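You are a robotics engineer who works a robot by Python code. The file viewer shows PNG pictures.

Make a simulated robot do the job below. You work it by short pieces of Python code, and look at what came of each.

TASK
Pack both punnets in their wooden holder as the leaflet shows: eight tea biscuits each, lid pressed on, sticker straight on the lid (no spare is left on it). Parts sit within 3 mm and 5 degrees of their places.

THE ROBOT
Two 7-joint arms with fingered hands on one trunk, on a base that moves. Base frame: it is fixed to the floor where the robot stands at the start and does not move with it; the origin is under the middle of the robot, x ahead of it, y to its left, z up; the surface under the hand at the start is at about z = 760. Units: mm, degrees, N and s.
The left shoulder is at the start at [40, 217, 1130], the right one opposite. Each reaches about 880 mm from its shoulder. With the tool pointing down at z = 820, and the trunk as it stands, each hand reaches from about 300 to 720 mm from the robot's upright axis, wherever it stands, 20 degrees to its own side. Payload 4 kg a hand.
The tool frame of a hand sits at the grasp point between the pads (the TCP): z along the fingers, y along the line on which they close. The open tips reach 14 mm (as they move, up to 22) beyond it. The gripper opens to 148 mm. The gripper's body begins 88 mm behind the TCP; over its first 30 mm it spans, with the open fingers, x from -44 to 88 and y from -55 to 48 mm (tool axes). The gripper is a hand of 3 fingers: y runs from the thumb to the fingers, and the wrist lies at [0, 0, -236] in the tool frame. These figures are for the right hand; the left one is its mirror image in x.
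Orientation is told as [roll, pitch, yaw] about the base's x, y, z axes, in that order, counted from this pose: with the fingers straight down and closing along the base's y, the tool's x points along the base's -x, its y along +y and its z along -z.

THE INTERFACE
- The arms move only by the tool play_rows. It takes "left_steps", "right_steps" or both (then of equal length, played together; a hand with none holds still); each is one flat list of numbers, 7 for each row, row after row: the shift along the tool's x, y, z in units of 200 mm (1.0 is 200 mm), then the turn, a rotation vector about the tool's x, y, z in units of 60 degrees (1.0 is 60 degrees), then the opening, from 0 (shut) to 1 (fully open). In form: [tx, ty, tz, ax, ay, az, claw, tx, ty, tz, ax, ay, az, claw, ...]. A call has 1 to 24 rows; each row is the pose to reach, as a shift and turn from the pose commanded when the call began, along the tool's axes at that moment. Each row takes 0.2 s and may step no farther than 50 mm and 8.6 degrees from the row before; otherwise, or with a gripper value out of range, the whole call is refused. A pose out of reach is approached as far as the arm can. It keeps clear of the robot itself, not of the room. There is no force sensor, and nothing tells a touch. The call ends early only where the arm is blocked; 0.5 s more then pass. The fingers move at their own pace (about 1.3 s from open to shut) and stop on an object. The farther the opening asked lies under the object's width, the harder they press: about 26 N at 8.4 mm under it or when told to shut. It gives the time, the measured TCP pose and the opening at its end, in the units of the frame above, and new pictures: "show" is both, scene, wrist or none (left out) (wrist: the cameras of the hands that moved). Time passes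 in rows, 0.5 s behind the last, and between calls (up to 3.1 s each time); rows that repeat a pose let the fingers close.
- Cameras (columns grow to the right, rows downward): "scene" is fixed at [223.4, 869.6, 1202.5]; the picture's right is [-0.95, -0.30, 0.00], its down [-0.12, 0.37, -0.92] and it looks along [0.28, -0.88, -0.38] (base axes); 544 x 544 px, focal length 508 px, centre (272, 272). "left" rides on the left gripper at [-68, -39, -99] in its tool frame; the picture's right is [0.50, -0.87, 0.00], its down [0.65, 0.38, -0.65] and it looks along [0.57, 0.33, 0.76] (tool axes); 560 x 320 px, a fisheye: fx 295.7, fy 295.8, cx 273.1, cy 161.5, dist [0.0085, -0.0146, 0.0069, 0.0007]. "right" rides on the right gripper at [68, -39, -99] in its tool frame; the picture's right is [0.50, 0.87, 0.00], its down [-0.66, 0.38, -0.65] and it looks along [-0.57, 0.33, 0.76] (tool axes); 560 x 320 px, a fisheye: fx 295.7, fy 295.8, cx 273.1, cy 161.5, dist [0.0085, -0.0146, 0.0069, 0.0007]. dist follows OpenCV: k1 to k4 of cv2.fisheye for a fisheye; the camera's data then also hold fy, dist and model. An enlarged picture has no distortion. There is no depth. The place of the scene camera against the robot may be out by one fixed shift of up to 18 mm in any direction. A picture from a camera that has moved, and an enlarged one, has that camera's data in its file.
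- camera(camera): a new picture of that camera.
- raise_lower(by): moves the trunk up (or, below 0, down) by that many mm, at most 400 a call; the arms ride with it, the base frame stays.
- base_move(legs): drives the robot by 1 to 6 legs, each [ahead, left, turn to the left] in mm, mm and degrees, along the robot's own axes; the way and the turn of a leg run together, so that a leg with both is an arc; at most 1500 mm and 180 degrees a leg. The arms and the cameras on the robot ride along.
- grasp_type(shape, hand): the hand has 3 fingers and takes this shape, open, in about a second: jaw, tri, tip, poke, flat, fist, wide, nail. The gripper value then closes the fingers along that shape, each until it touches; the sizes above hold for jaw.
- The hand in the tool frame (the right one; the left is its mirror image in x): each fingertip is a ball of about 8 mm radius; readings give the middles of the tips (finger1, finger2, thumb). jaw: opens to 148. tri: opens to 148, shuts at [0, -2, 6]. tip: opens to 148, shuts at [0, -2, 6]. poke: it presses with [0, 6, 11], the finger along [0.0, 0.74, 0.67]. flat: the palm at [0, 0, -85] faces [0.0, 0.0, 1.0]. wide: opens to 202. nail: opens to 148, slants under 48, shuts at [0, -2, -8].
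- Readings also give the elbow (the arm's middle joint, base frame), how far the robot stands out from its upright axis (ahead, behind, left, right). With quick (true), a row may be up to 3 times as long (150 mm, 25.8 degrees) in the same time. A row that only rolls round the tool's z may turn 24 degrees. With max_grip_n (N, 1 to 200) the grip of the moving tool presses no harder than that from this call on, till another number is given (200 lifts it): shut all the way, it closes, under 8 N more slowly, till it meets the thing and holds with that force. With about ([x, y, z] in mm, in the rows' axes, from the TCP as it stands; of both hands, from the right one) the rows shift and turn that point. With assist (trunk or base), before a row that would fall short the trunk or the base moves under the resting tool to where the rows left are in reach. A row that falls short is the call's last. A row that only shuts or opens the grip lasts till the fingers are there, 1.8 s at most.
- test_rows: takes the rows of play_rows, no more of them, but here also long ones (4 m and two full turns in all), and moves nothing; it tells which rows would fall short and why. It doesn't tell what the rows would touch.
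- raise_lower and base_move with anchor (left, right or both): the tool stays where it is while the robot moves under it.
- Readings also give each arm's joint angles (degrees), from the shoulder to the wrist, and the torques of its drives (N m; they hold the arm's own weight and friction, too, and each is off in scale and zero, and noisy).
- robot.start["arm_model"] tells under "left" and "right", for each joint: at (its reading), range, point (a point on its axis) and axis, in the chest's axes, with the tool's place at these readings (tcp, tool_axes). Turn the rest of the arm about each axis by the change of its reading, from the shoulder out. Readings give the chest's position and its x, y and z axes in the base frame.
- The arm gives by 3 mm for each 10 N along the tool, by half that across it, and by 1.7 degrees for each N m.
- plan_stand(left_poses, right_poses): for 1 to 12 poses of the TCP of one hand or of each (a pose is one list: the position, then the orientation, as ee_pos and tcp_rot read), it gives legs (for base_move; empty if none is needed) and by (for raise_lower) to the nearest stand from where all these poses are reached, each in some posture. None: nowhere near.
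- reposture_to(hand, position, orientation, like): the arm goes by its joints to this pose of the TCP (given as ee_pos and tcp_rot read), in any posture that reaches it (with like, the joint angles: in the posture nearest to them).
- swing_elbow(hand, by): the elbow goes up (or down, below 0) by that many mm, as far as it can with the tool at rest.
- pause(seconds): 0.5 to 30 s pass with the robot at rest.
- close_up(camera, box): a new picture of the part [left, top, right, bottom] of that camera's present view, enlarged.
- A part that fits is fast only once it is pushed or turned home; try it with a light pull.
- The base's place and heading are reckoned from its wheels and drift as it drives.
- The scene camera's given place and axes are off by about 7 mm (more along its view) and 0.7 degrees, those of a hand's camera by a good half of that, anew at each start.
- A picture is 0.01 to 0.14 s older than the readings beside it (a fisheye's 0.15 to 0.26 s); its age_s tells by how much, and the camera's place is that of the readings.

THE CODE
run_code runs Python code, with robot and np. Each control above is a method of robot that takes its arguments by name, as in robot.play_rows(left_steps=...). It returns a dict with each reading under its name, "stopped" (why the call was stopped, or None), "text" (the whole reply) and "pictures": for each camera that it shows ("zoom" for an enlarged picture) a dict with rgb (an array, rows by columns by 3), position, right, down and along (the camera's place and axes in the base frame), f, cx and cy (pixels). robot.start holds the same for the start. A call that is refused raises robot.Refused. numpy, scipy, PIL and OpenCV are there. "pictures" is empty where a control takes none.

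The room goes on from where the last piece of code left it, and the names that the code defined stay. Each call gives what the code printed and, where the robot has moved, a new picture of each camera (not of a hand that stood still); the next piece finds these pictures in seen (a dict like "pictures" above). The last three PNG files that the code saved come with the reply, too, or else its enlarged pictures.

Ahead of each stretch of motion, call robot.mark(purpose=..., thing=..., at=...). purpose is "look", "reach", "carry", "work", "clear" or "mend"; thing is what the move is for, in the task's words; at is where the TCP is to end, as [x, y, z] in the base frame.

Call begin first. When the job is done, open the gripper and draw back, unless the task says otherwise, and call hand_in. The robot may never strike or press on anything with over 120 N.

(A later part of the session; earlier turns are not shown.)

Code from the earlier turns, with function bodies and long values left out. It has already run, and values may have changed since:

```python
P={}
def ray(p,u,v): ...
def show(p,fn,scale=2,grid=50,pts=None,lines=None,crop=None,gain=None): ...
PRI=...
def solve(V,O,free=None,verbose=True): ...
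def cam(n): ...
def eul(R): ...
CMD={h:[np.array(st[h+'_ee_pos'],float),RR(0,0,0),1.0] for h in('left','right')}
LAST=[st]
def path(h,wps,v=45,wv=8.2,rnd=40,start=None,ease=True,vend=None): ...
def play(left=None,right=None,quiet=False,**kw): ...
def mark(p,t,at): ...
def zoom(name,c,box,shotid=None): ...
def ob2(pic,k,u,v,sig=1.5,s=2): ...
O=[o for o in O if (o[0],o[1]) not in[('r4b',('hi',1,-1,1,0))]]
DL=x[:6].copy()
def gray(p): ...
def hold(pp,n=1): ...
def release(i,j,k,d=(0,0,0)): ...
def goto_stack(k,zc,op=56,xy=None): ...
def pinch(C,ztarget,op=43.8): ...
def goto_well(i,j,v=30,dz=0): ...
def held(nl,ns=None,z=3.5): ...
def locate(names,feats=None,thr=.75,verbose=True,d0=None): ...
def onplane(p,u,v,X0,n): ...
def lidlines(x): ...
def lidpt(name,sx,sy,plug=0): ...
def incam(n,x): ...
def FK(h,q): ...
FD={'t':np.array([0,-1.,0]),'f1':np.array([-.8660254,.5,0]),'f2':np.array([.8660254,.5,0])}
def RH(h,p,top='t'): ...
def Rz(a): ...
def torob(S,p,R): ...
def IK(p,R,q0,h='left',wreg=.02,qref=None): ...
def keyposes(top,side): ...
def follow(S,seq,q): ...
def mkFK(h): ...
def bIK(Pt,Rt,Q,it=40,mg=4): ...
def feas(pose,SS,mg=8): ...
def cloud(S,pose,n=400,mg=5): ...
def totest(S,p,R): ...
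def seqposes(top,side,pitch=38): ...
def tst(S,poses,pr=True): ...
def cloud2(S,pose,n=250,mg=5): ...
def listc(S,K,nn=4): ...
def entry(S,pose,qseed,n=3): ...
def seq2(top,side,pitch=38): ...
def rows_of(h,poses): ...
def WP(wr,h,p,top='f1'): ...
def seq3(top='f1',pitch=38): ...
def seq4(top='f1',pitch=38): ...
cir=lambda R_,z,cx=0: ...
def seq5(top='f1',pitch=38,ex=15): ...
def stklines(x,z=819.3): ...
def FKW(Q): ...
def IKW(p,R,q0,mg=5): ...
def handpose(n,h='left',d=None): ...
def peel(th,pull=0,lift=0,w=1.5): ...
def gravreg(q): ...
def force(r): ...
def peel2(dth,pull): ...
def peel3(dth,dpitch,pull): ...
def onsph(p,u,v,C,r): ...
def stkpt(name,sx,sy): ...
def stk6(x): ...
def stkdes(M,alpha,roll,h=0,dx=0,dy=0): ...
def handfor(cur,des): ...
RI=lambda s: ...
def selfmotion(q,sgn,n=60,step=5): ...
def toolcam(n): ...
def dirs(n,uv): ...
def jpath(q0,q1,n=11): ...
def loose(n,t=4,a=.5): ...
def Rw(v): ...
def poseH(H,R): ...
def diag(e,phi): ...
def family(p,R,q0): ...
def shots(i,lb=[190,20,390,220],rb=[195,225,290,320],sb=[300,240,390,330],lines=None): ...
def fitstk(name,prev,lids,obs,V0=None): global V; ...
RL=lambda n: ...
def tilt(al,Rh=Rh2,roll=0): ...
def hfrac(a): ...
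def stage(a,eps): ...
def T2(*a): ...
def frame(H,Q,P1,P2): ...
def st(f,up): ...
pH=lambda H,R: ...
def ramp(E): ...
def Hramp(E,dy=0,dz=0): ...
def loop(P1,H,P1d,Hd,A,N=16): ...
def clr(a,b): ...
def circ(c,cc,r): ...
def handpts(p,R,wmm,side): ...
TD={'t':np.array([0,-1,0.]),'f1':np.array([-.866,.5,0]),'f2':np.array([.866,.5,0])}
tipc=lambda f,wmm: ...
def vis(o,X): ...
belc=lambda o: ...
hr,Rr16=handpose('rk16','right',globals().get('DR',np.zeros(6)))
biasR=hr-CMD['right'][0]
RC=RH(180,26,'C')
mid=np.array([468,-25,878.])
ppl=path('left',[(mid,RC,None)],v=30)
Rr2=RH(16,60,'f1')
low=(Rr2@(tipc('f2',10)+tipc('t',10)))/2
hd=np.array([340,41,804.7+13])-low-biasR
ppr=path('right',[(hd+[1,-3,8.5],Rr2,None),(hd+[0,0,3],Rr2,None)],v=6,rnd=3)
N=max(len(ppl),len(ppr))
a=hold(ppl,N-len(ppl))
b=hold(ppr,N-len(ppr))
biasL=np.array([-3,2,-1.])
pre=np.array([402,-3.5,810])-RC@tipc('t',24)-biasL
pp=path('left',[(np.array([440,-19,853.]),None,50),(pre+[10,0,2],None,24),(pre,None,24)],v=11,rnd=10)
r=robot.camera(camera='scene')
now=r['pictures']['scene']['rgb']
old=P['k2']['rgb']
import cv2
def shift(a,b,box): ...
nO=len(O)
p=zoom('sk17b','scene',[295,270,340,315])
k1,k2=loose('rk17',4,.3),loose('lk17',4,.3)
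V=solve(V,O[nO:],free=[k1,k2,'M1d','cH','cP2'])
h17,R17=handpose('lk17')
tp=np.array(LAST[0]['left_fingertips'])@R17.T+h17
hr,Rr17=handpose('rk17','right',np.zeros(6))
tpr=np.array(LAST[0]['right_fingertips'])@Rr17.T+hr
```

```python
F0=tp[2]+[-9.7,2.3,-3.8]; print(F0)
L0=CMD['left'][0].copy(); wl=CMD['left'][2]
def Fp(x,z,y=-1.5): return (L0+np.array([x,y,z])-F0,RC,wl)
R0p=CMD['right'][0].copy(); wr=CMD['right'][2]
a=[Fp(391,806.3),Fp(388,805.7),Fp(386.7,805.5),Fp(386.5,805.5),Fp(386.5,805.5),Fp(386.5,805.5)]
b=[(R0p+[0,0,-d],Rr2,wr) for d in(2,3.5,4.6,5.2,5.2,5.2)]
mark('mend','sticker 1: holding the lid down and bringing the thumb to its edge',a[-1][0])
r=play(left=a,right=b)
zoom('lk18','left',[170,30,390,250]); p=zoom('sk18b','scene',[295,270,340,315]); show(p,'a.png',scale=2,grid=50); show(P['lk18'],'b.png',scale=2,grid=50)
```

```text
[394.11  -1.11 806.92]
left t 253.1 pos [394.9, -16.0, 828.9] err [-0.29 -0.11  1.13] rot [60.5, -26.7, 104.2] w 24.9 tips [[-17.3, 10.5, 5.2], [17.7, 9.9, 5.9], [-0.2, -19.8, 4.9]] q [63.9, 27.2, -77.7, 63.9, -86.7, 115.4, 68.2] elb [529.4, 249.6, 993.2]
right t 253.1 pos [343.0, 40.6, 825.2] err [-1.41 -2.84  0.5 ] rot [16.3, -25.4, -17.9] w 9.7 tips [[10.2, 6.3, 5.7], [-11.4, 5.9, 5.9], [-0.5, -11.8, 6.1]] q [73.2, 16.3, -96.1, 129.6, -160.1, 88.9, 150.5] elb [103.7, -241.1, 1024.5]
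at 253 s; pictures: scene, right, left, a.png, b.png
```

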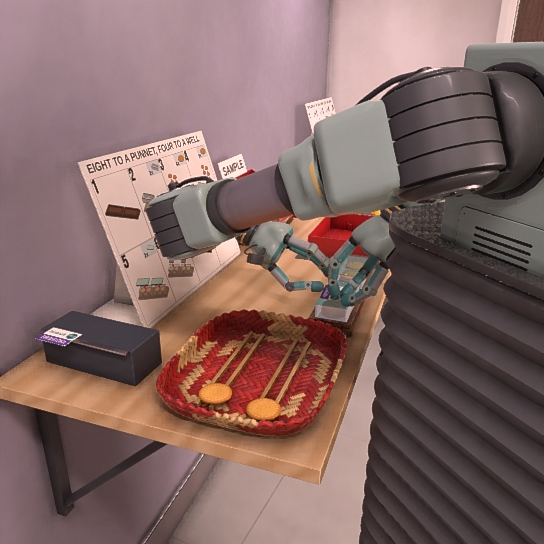

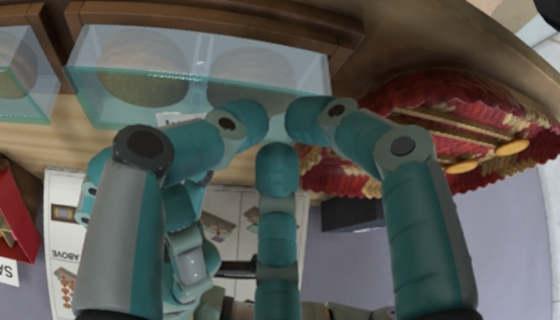

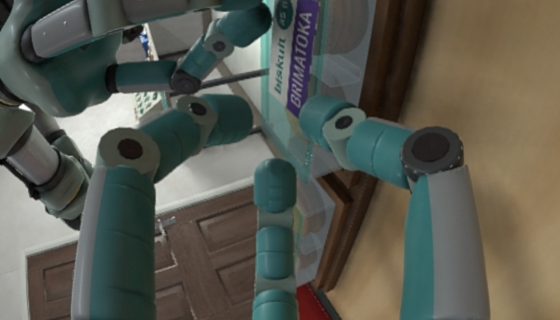

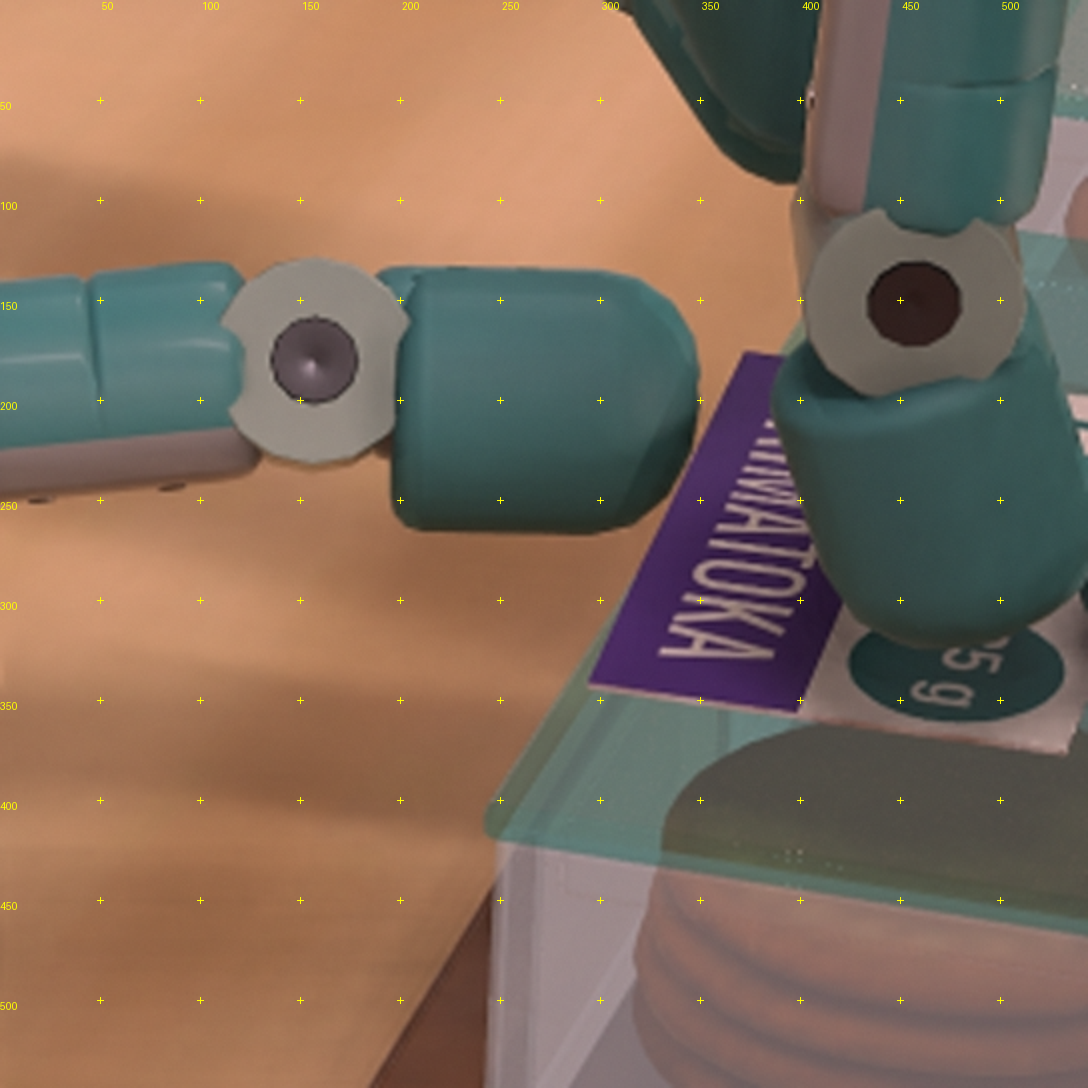

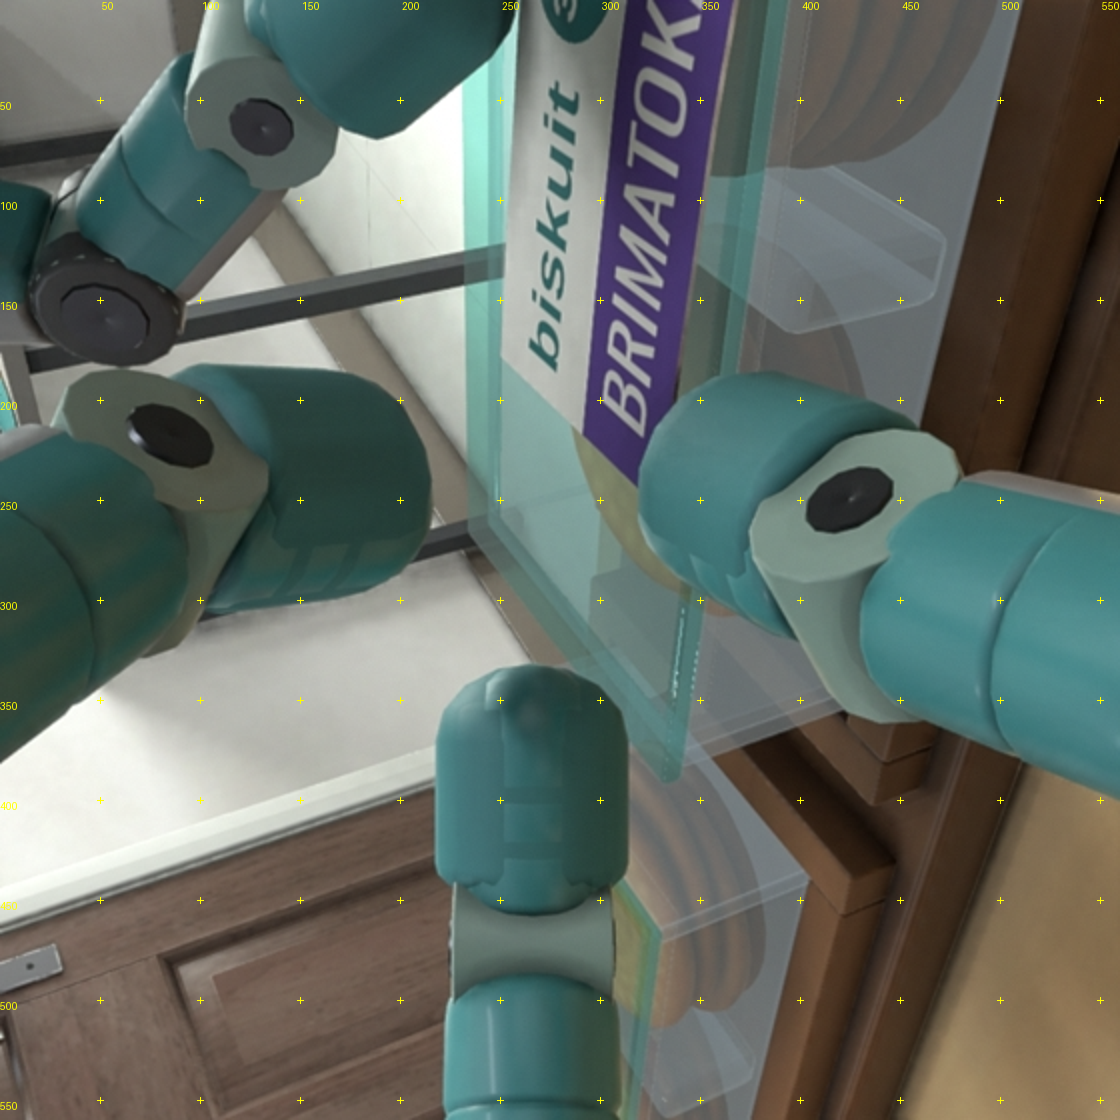

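```python
F0=F0+[-.5,0,0]
seq=[(385.2,805.8),(384.4,807),(383.6,808.7),(382.6,810.6),(381.3,812.6),(379.8,814.4),(379.3,815),(379.3,815)]
a=[Fp(x,z,-1) for x,z in seq]; b=[(R0p+[0,0,-6.7],Rr2,wr)]
mark('mend','sticker 1: lifting its raised corner with the thumb',a[-1][0])
r=play(left=a,right=b)
zoom('lk19','left',[170,30,390,250]); p=zoom('sk19b','scene',[295,270,340,315]); show(p,'a.png',scale=2,grid=50); show(P['lk19'],'b.png',scale=2,grid=50)
p=zoom('rk19','right',[100,10,400,310]); show(p,'c.png',scale=2,grid=50)
```

```text
left t 255.1 pos [388.2, -13.8, 837.8] err [-0.29  1.59  0.53] rot [60.5, -26.7, 104.2] w 24.9 tips [[-17.3, 10.5, 5.2], [17.7, 9.9, 5.9], [-0.2, -19.8, 4.9]] q [63.9, 28.0, -76.6, 67.0, -86.2, 114.1, 71.3] elb [533.6, 255.4, 994.6]
right t 255.1 pos [344.6, 41.4, 824.0] err [ 0.19 -2.04  0.8 ] rot [16.1, -25.4, -17.9] w 10.4 tips [[11.3, 6.6, 5.8], [-11.4, 5.9, 5.9], [0.5, -12.7, 6.2]] q [73.2, 16.2, -96.2, 129.5, -160.3, 88.9, 150.4] elb [103.7, -241.1, 1024.5]
at 255 s; pictures: scene, left, a.png, b.png, c.png
```

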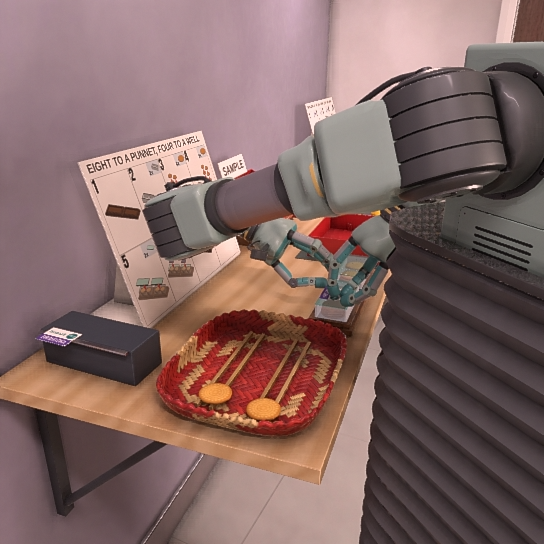

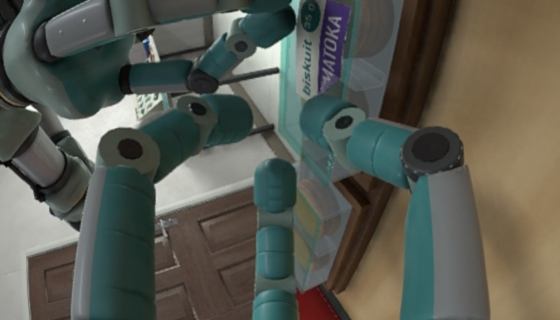

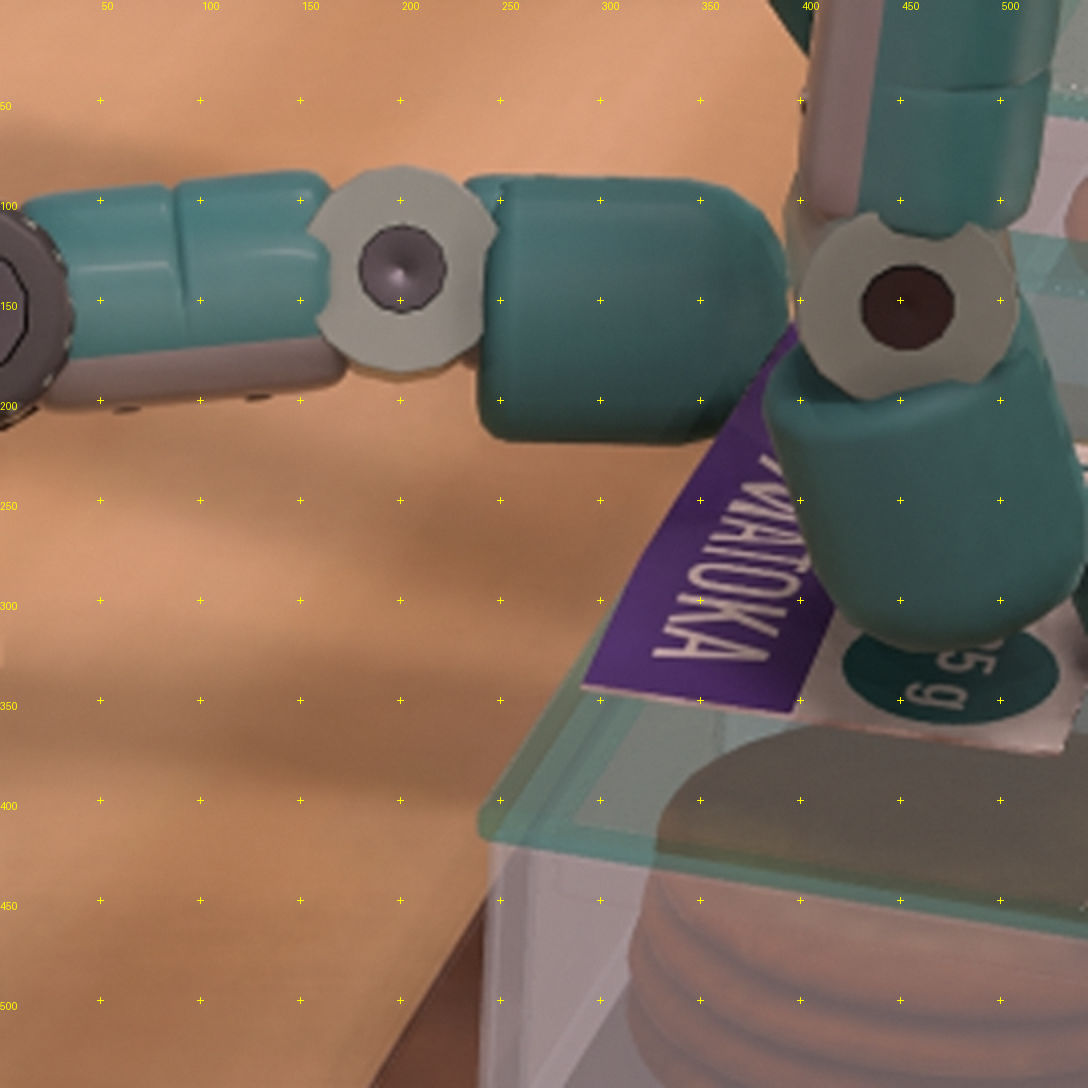

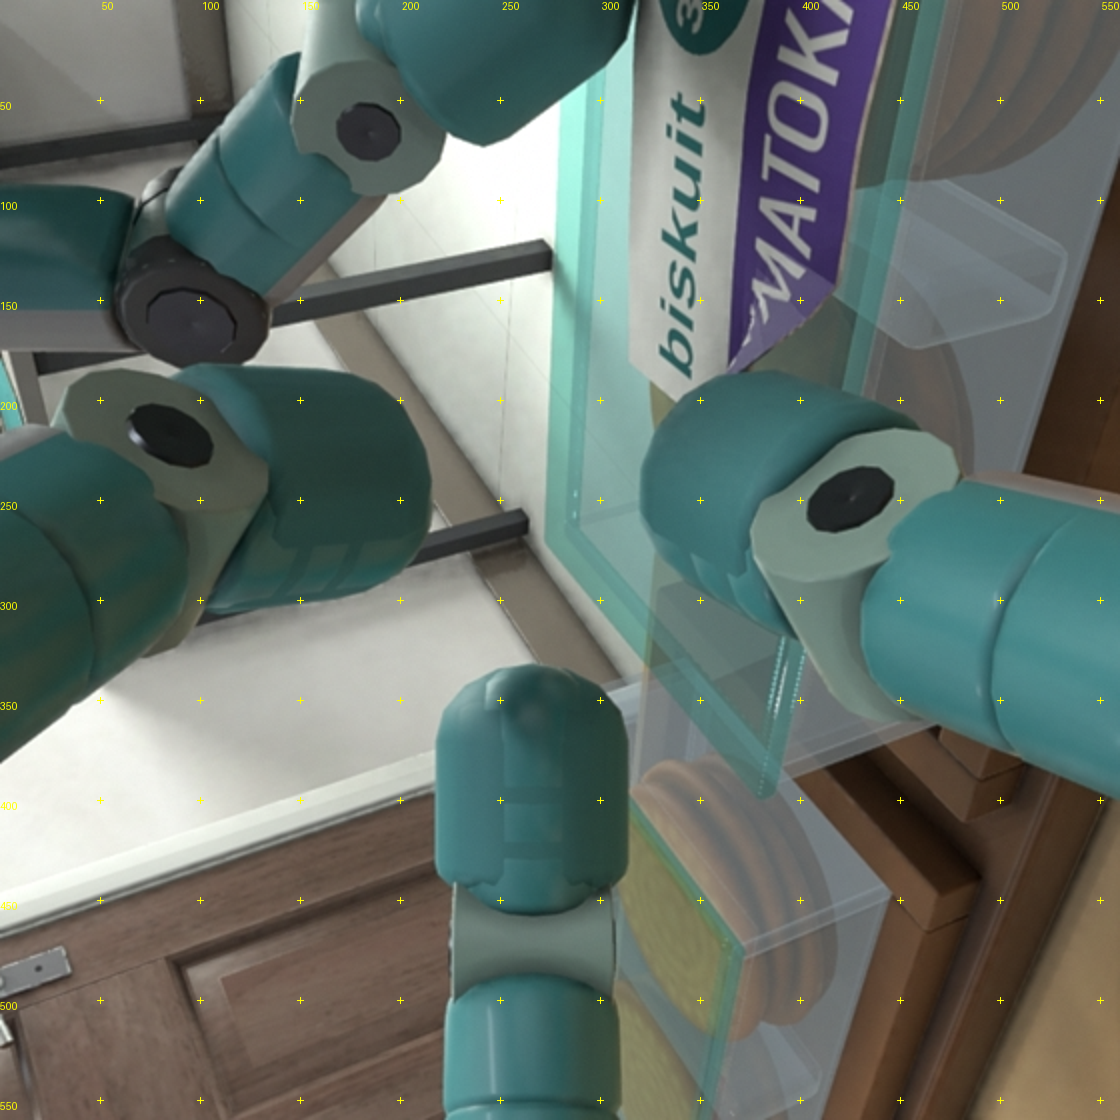

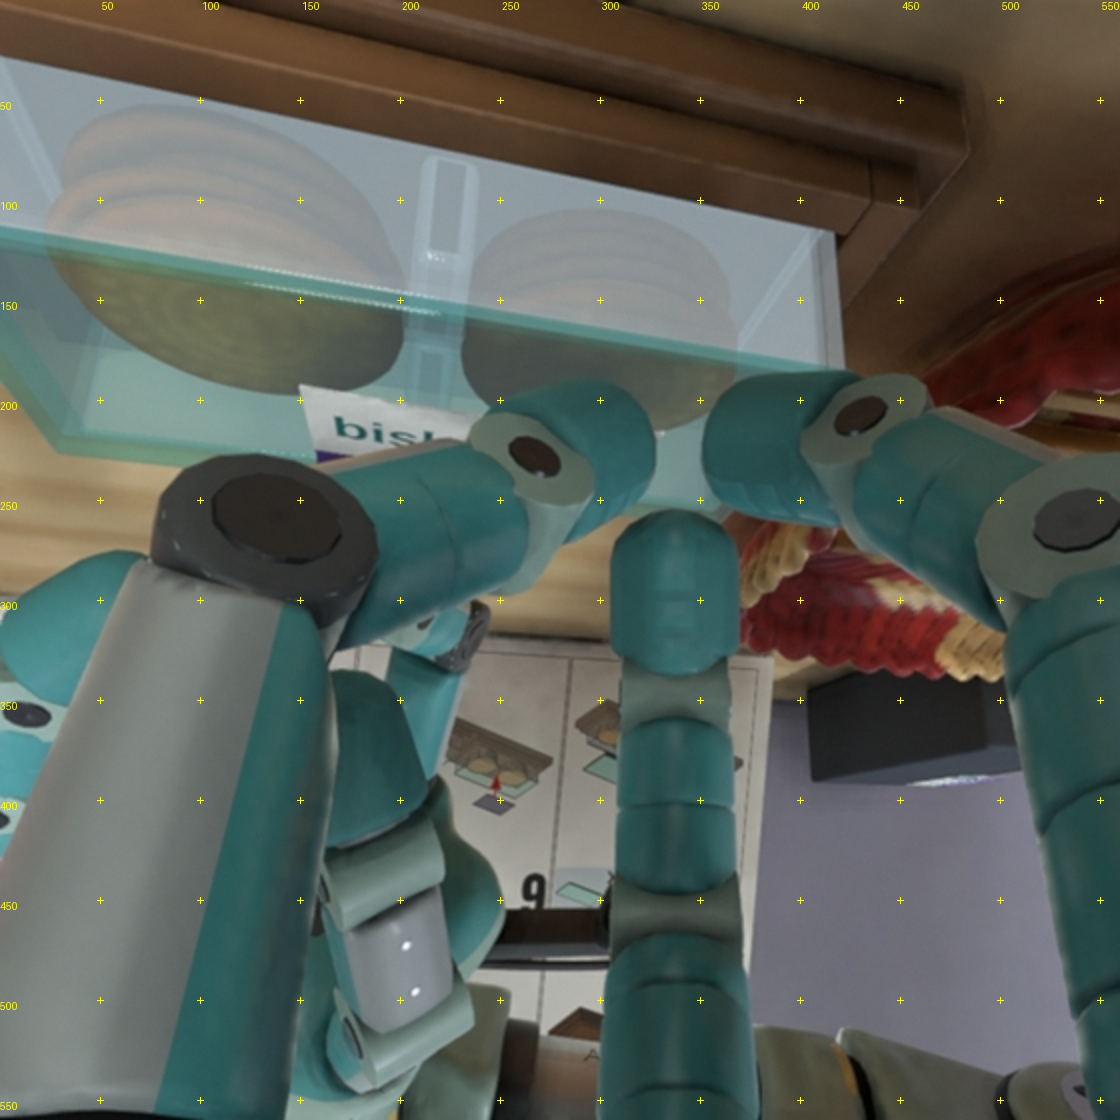

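```python
p=zoom('lk19b','left',[280,20,380,120]); show(p,'b.png',scale=2,grid=50)
p=zoom('rk19b','right',[140,70,240,170]); show(p,'c.png',scale=2,grid=50)
nO=len(O)
V['M1e']=V['M1d'].copy(); PRI['M1e']=(V['M1d'].copy(),np.array([.6,.6,.2,.2,.3,.4]))
p=zoom('sk19','scene',[285,250,375,340]); show(p,'a.png',scale=2,grid=50)
```

```text
at 255 s; pictures: b.png, c.png, a.png
```

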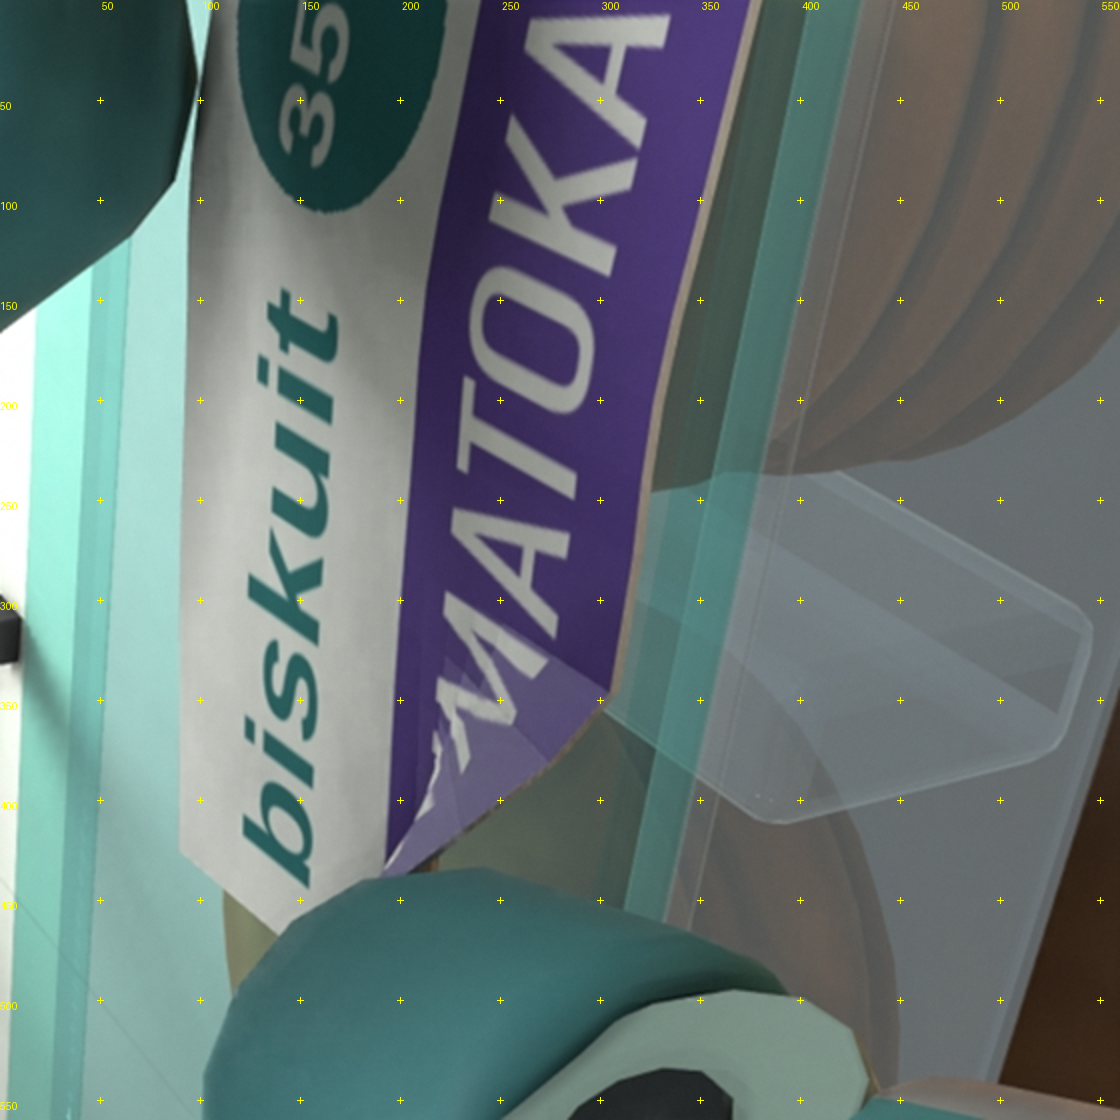

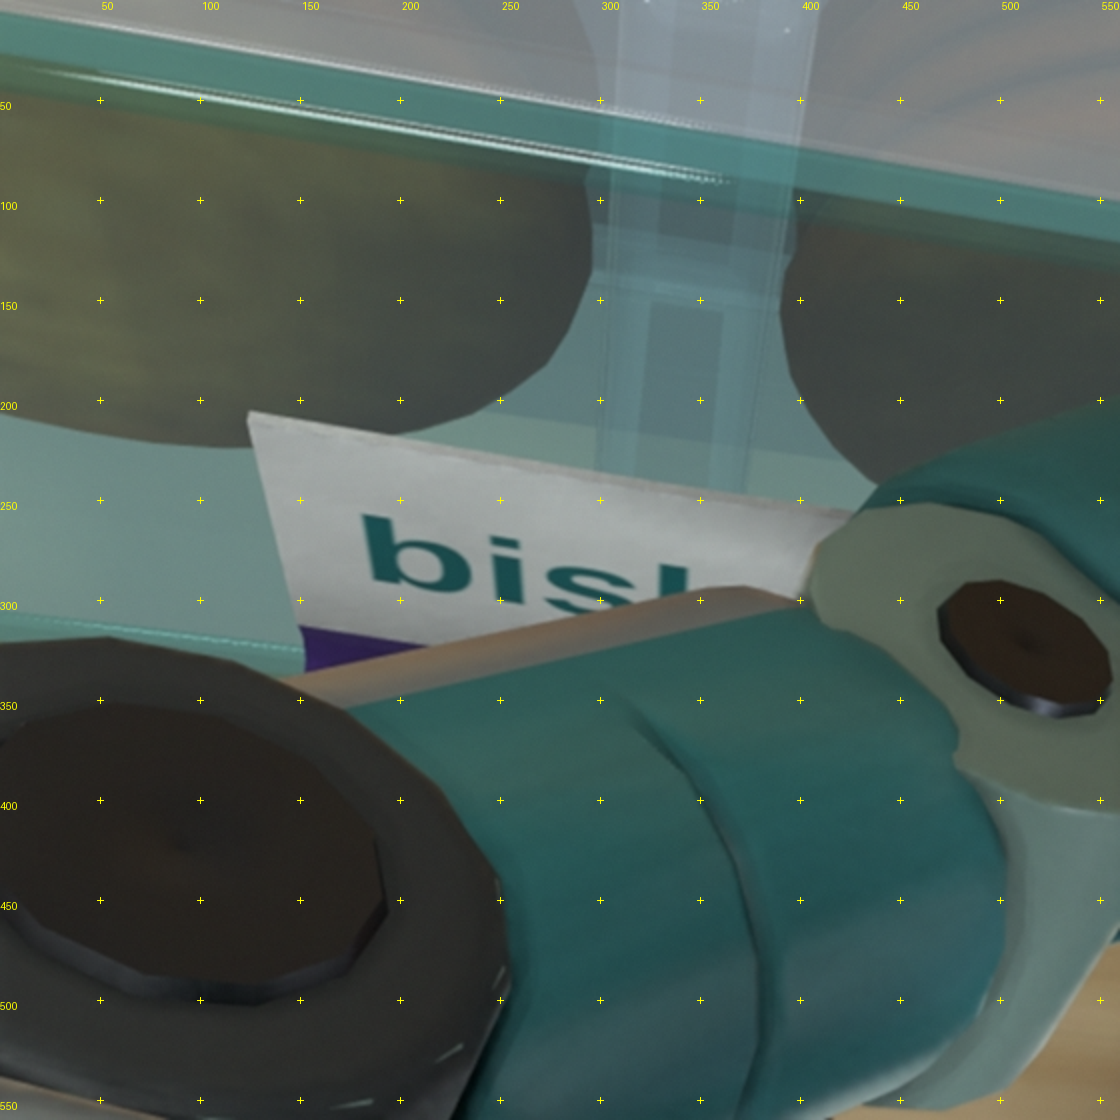

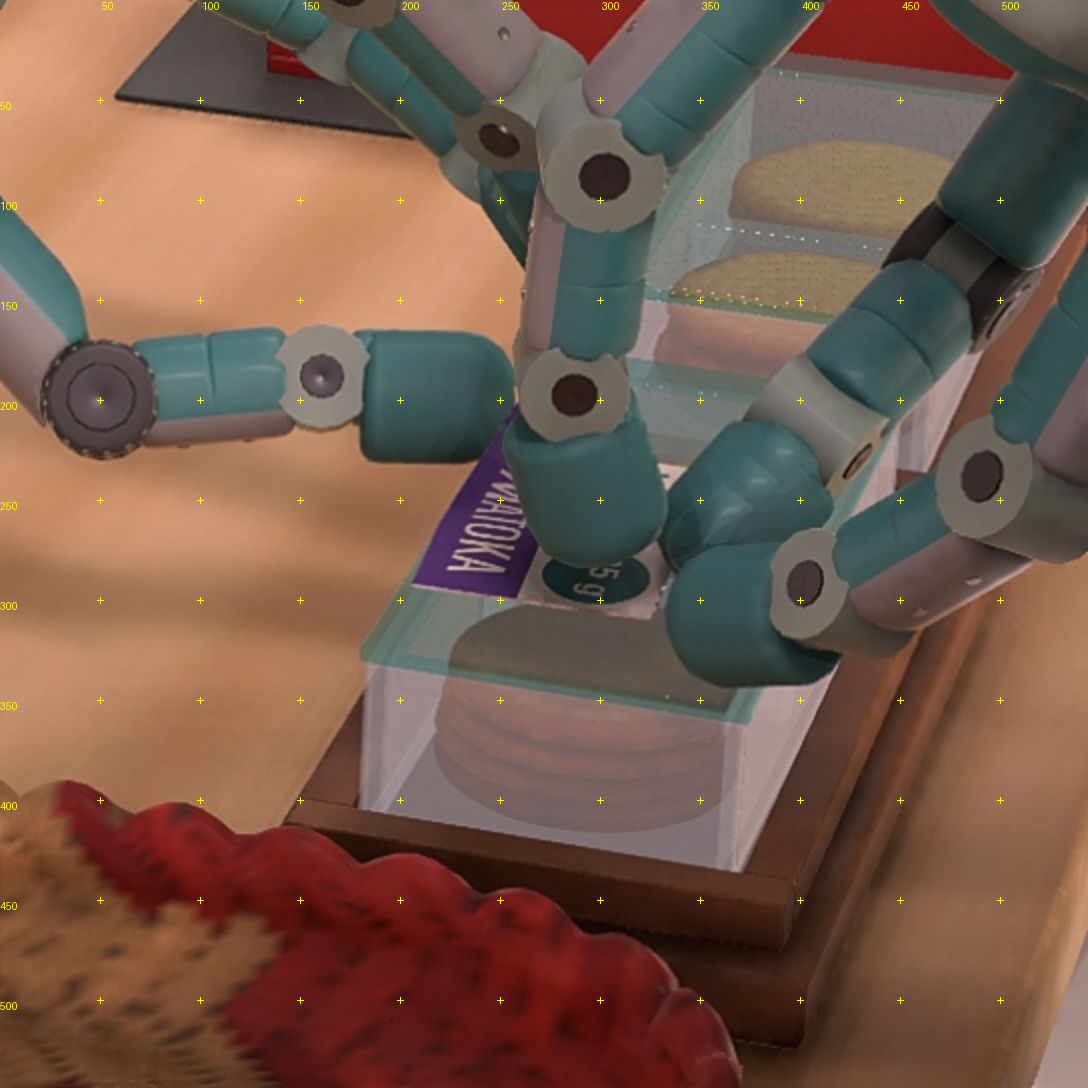

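```python
nO=len(O)
V['cP2b']=V['cP2'].copy(); V['cMid']=np.array([369,-10.6,807.])
for pic,k,u,v in [('lk19',lidpt('M1e',1,-1),757,797),('lk19',lidpt('M1e',-1,-1),545,541),('lk19',lidpt('M2',1,1),729,942),('sk19',lidpt('M1e',1,1),361,651),('sk19',lidpt('M1e',-1,1),751,713),
   ('rk19',lidpt('M1e',1,-1),57,452),('rk19b',('pt','cP2b'),248,420),('lk19b',('pt','cP2b'),180,850)]: ob2(pic,k,u,v,1.5)
for sh,old in(('rk19','rk17'),('lk19','lk17')):
    k='n_'+P[sh]['shot']; V[k]=V['n_'+P[old]['shot']].copy(); PRI[k]=(V[k].copy(),np.array([1,1,1,.1,.1,.1]))
V=solve(V,O[nO:],free=['n_'+P['rk19']['shot'],'n_'+P['lk19']['shot'],'M1e','cP2b'])
h19,R19=handpose('lk19'); print(h19,h19-CMD['left'][0]); tp=np.array(LAST[0]['left_fingertips'])@R19.T+h19; print(tp, tp[2]+[-9.7,2.3,-3.8])
print('hinge23 on purple edge',T2(('lk19b',612,693),('sk19b',700,465)))
o,d=ray(cam('lk19b'),612/2,693/2); print('same, on x=385.3',o+d*(385.3-o[0])/d[0])
o,d=ray(cam('lk19b'),668/2,370/2); print('hinge12 on x=385.3',o+d*(385.3-o[0])/d[0])
o,d=ray(cam('rk19b'),299/2,626/2); print('stripe corner on y=-10.7',o+d*(-10.7-o[1])/d[1])
```

```text
cost 4.58428204650724 8
M1e [357.17   6.85 804.55  -0.57   0.07  -1.61] +- [0.3  0.39 0.18 0.18 0.26 0.25]
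cP2b [349.8  -10.56 806.26] +- [0.7  0.45 0.39]
n_tl255.1 [-0.06 -4.41 -0.31 -0.08  0.01  0.03] +- [0.44 0.44 0.86 0.1  0.1  0.1 ]
n_tr255.1 [ 1.05 -0.33 -1.25  0.02 -0.09  0.07] +- [0.62 0.64 0.9  0.1  0.1  0.1 ]
[386.73 -13.1  837.53] [-1.75  2.29  0.26]
[[374.39  -3.36 851.3 ]
 [381.5  -33.37 834.72]
 [389.7   -3.02 820.05]] [380.    -0.72 816.25]
hinge23 on purple edge (array([384.34,  12.58, 808.34]), [1.8, 1.8])
same, on x=385.3 [385.3   13.52 807.08]
hinge12 on x=385.3 [385.3   26.77 806.97]
stripe corner on y=-10.7 [372.05 -10.7  805.32]
at 255 s; pictures: none, as the robot has not moved
```

```python
def tipmesh(f,wmm,n=10):
    """surface points of a distal link in the tool frame"""
    d=TD[f]; inw=-d; z=np.array([0,0,1.]); link=.81*inw+.59*z; back=-.59*inw+.81*z; tan=np.cross(link,back)
    c=tipc(f,wmm)+2.2*back-.2*link; out=[]
    for a in np.linspace(0,2*np.pi,24,endpoint=False):
        e=back*np.cos(a)+tan*np.sin(a)
        for b in np.linspace(0,np.pi/2,n): out.append(c+e*(2.4+7.7*np.cos(b))+link*7.7*np.sin(b))
        for s in np.linspace(2,16,8): out.append(c+e*10.1-link*s)
    return np.array(out)
LID=lambda X:np.where(X[:,0]<385.3,X[:,2]-804.7,np.hypot(X[:,0]-385.3,np.maximum(X[:,2]-804.7,0)))
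hinge=np.array([373.6,-2,805.6])
for pitch in(70,76,82,88,92):
    R_=RH(180,pitch,'C'); pin_t=np.array([0,0,6.4])+6.3*(-TD['f2'])
    for s in np.arange(6,18,.25):
        p_=hinge-s*R_[:,2]-R_@pin_t; X=np.concatenate([tipmesh(f,3) for f in TD])@R_.T+p_
        g=np.where((X[:,0]<373)&(X[:,1]>-10.5),1.0,0)
        if (LID(X)-g).min()>0: print(pitch,'pinch from hinge',s,p_.round(1)); break
res=[]
for lname,Rl in(('C',RH(180,86,'C')),):
  pl=hinge-11*Rl[:,2]-Rl@pin_t; La=handpts(pl,Rl,4,'left'); Lb=handpts(pl+[-8,-4,0],Rl,24,'left'); Lc=handpts(pl+[3,0,15],Rl,4,'left')
  for x,y in[(338,-40),(338,-30),(345,-41),(338,52),(345,54),(355,55)]:
    for h in range(-10,91,10):
      for pt_ in(30,37,44,51,58,66):
        for top in('f1','one'):
            FD['one']=np.array([.866,-.5,0]); Rr=RH(h,pt_,top); tps=np.array([Rr@tipc(f,2) for f in TD]); k=np.argsort(tps[:,2]); low=tps[k[:2]].mean(0) if top=='f1' else tps[k[0]]
            o=handpts(np.array([x,y,816.])-low,Rr,2,'right')
            m=(o[:,0]>320-o[:,3])&(o[:,1]<70); idx=np.ones(len(o),bool); idx[[0,1,2,3,4,12,13,14,15,16,24,25,26,27,28]]=False
            gl=np.where(m,o[:,2]-o[:,3]-805,o[:,2]-o[:,3]-765)[idx].min()
            res.append((round(min(clr(La,o),clr(Lc,o),belc(o)+10,gl+8)),round(clr(La,o)),round(clr(Lb,o)),round(belc(o)),round(gl),x,y,h,pt_,top))
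for r_ in sorted(res,reverse=True)[:12]: print(r_)
print([r_ for r_ in sorted(res,reverse=True) if r_[6]>0][:5])
```

```text
70 pinch from hinge 14.0 [380.6  -8.3 824.8]
76 pinch from hinge 13.0 [378.3  -8.3 824.4]
82 pinch from hinge 11.75 [376.1  -8.3 823.6]
88 pinch from hinge 10.75 [374.2  -8.3 822.7]
92 pinch from hinge 11.5 [373.   -8.3 823.5]
(13, 13, 2, 137, 7, 338, -40, 60, 37, 'f1')
(13, 13, 1, 147, 7, 338, -40, 70, 37, 'f1')
(11, 13, 2, 137, 3, 338, -40, 60, 30, 'f1')
(11, 13, 1, 147, 3, 338, -40, 70, 30, 'f1')
(11, 12, 4, 126, 3, 338, -40, 50, 30, 'f1')
(11, 11, 5, 115, 3, 338, -40, 40, 30, 'f1')
(11, 11, 4, 125, 7, 338, -40, 50, 37, 'f1')
(11, 11, 4, 103, 3, 338, -40, 30, 30, 'f1')
(11, 11, 4, 95, 3, 338, -30, 30, 30, 'f1')
(11, 11, 3, 136, 10, 338, -40, 60, 44, 'f1')
(11, 11, 3, 108, 3, 338, -30, 40, 30, 'f1')
(11, 11, 1, 147, 10, 338, -40, 70, 44, 'f1')
[(7, 7, -5, 25, 3, 338, 52, 30, 30, 'f1'), (7, 7, -8, -2, 14, 338, 52, 20, 51, 'f1'), (5, 5, -7, 23, 7, 338, 52, 30, 37, 'f1'), (4, 4, -10, 6, 17, 338, 52, 20, 58, 'f1'), (3, 8, -5, -7, 10, 338, 52, 20, 44, 'f1')]
at 255 s; pictures: none, as the robot has not moved
```

```python
biasL=h19-CMD['left'][0]; biasL=np.array([-1.9,2.2,-.2])
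def thumbpose(pitch,wmm,xf,gap,yc=-1.8):
    R_=RH(180,pitch,'C'); X=tipmesh('t',wmm)@R_.T; k=np.argmin(X[:,0]); p_=np.array([xf-X[k,0],yc-X[k,1],0.])
    for z in np.arange(810,850,.05):
        Y=X+p_+[0,0,z]; g=np.where(Y[:,0]<385.3,Y[:,2]-804.7,np.hypot(Y[:,0]-385.3,np.maximum(Y[:,2]-804.7,0))).min()
        if g>=gap: break
    p_[2]=z; return p_,R_,X[k]+p_
print(thumbpose(26,24,380,1.0), h19)
plan=[(26,24,378.6,1.4),(27,24,377,1.2),(30,24,376.5,1.2),(36,24,376.5,1.4),(43,20.5,376.6,1.5),(50,20.5,376.8,1.5),(57,17,377,1.5),(64,17,377.2,1.5),(71,13.5,377.4,1.5),(77,13.5,377.6,1.4),(82,13.5,377.8,1.2),(84.5,13.5,378,1.),(85,13.5,378,.9),(85,13.5,378,.9),(85,13.5,378,.9)]
a=[]
for pt_,wm,xf,gp in plan:
    p_,R_,F=thumbpose(pt_,wm,xf,gp,yc=np.interp(pt_,[26,85],[-.8,.8])); a.append((p_-biasL,R_,wm/148)); print(pt_,p_.round(1),F.round(1))
print('pinch point',(p_+R_@pin_t).round(1))
Rr3=RH(16,55,'f1'); rp=CMD['right'][0]
b=path('right',[(rp+[-6,-4,14],None,None),(np.array([262,-12,850.]),Rr3,None)],v=26,rnd=8); print(len(b)); b=hold(b,len(a)-len(b))
print([round(clr(handpts(l[0]+biasL,l[1],l[2]*148,'left'),handpts(r_[0],r_[1],10,'right'))) for l,r_ in zip(a,b)],[round(belc(handpts(r_[0],r_[1],10,'right'))) for r_ in b])
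r=robot.test_rows(left_steps=rows_of('left',a),right_steps=rows_of('right',b)); print(r['text'])
```

```text
(array([387.74, -14.14, 835.1 ]), array([[ 0.22, -0.38, -0.9 ],
       [-0.87, -0.5 ,  0.  ],
       [-0.45,  0.78, -0.44]]), array([380.  ,  -1.8 , 814.52])) [386.73 -13.1  837.53]
26 [386.3 -13.1 836.1] [378.6  -0.8 815.6]
27 [384.4 -13.1 836.6] [377.   -0.8 815.9]
30 [382.8 -13.  836.5] [376.5  -0.7 815.4]
36 [380.6 -13.7 836. ] [376.5  -0.5 815.8]
43 [379.3 -11.8 834.1] [376.6  -0.3 816.5]
50 [377.3 -11.7 833.1] [376.8  -0.1 816.6]
57 [376.8 -10.4 831.2] [377.    0.  816.9]
64 [375.4 -10.8 829.8] [377.2   0.2 817.5]
71 [375.6  -8.8 827.7] [377.4   0.4 817.5]
77 [374.7  -9.6 826.3] [377.6   0.6 817.3]
82 [374.2  -8.  824.7] [377.8   0.7 817.2]
84.5 [374.1  -7.9 823.8] [378.    0.8 816.5]
85 [374.   -7.9 823.5] [378.    0.8 816.2]
85 [374.   -7.9 823.5] [378.    0.8 816.2]
85 [374.   -7.9 823.5] [378.    0.8 816.2]
pinch point [373.4  -1.6 817.2]
6
[22, 22, 29, 43, 54, 57, 56, 51, 47, 41, 36, 34, 33, 33, 33] [11, 8, 6, 8, 11, 13, 13, 13, 13, 13, 13, 13, 13, 13, 13]
right hand would fall short: row 5, 6, 7, 8, 9, 10, 11, 12, 13, 14, 15 (row 5: joint 4 at its end (1 is at the shoulder); short by 5.0 mm and 0.0 degrees; the last pose is in reach with the trunk moved by 50.0 mm; with assist the robot looks for a place from which the rows are in reach)
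left fingertips at the last pose, as now bent (base frame): [[358.0, 0.0, 820.0], [376.0, -31.0, 818.0], [393.0, 0.0, 817.0]]
right fingertips at the last pose, as now bent (base frame): [[257.0, -3.0, 841.0], [274.0, -11.0, 852.0], [262.0, -25.0, 841.0]]
at 255 s; pictures: scene
```

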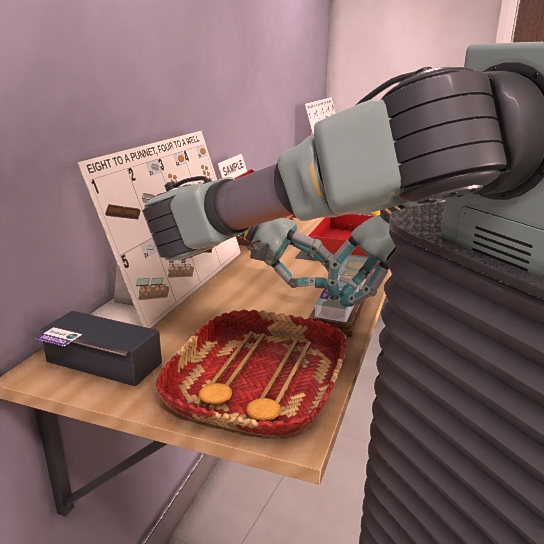

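```python
for i,z in enumerate([837.8,838.1,837.6,836.5]): a[i]=(np.r_[a[i][0][:2],z-biasL[2]],a[i][1],a[i][2])
Rr3=RH(26,56,'f1')
b=path('right',[(rp+[-5,-6,14],None,None),(np.array([272,-30,848.]),Rr3,None)],v=26,rnd=8); print(len(b)); b=hold(b,len(a)-len(b))
print([round(clr(handpts(l[0]+biasL,l[1],l[2]*148,'left'),handpts(r_[0],r_[1],10,'right'))) for l,r_ in zip(a,b)],[round(belc(handpts(r_[0],r_[1],10,'right'))) for r_ in b])
print([x[0].round(0).tolist() for x in b[:7]])
r=robot.test_rows(left_steps=rows_of('left',a),right_steps=rows_of('right',b)); print(r['text'])
```

```text
6
[21, 17, 22, 36, 49, 52, 51, 47, 45, 40, 36, 34, 34, 34, 34] [12, 18, 27, 40, 51, 53, 53, 53, 53, 53, 53, 53, 53, 53, 53]
[[340.0, 38.0, 834.0], [327.0, 25.0, 839.0], [309.0, 7.0, 842.0], [291.0, -11.0, 845.0], [278.0, -24.0, 847.0], [272.0, -30.0, 848.0], [272.0, -30.0, 848.0]]
every row is in reach
left fingertips at the last pose, as now bent (base frame): [[358.0, 0.0, 820.0], [376.0, -31.0, 818.0], [393.0, 0.0, 817.0]]
right fingertips at the last pose, as now bent (base frame): [[265.0, -22.0, 839.0], [284.0, -26.0, 849.0], [274.0, -43.0, 839.0]]
at 255 s; pictures: scene
```

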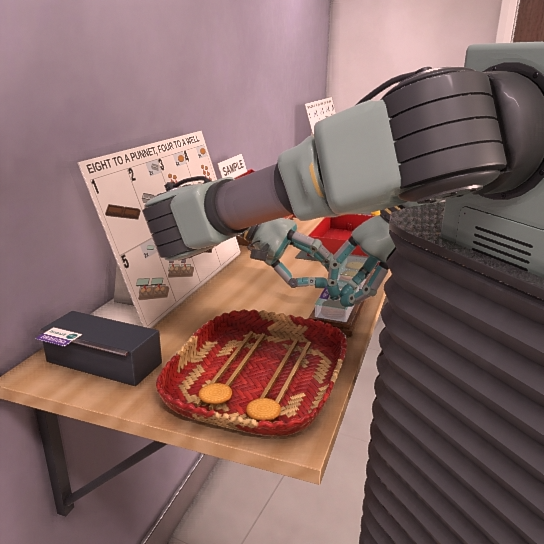

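```python
PT=[26,27,29,32,35.5,39,42.5,46,49.5,53,56.5,60,63.5,67,70.5,74,77.5,80.5,83,84.5,85,85,85]
a=[]
for i,pt_ in enumerate(PT):
    wm=24 if pt_<41 else 20.5 if pt_<55 else 17 if pt_<69 else 13.5
    xf=[378.6,377][i] if i<2 else np.interp(pt_,[29,85],[376.5,378]); gp=np.interp(pt_,[26,40,75,85],[2,2,1.8,1.])
    p_,R_,F=thumbpose(pt_,wm,xf,gp,yc=np.interp(pt_,[26,85],[-.8,.8]))
    if i<3: p_[2]=[837.8,838.1,837.8][i]
    a.append((p_-biasL,R_,wm/148))
b=hold(b[:6],len(a)-6)
mark('mend','sticker 1: turning the hand upright to pinch the raised corner',a[-1][0])
r=play(left=a,right=b)
zoom('lk20','left',[190,30,370,210]); p=zoom('sk20','scene',[295,260,370,335]); show(p,'a.png',scale=2,grid=50); show(P['lk20'],'b.png',scale=2,grid=50)
p=zoom('rk20','right',[180,60,400,280]); show(p,'c.png',scale=2,grid=50)
```

```text
left t 260.2 pos [376.0, -9.9, 823.9] err [0.11 0.2  0.05] rot [4.4, -2.8, 120.0] w 13.0 tips [[-12.1, 7.1, 6.2], [13.5, 7.2, 6.2], [0.0, -15.0, 5.5]] q [78.4, 26.3, -89.0, 110.9, -130.3, 105.0, 125.7] elb [541.8, 225.9, 1064.6]
right t 260.2 pos [269.9, -33.1, 846.2] err [-2.1 -3.1 -1.8] rot [18.5, -28.8, -9.0] w 9.4 tips [[10.3, 5.5, 6.5], [-11.4, 5.9, 5.9], [0.5, -12.7, 6.2]] q [74.9, 39.8, -94.4, 139.0, -146.5, 71.4, 134.6] elb [-30.2, -297.4, 1051.9]
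at 260 s; pictures: scene, right, left, a.png, b.png, c.png
```

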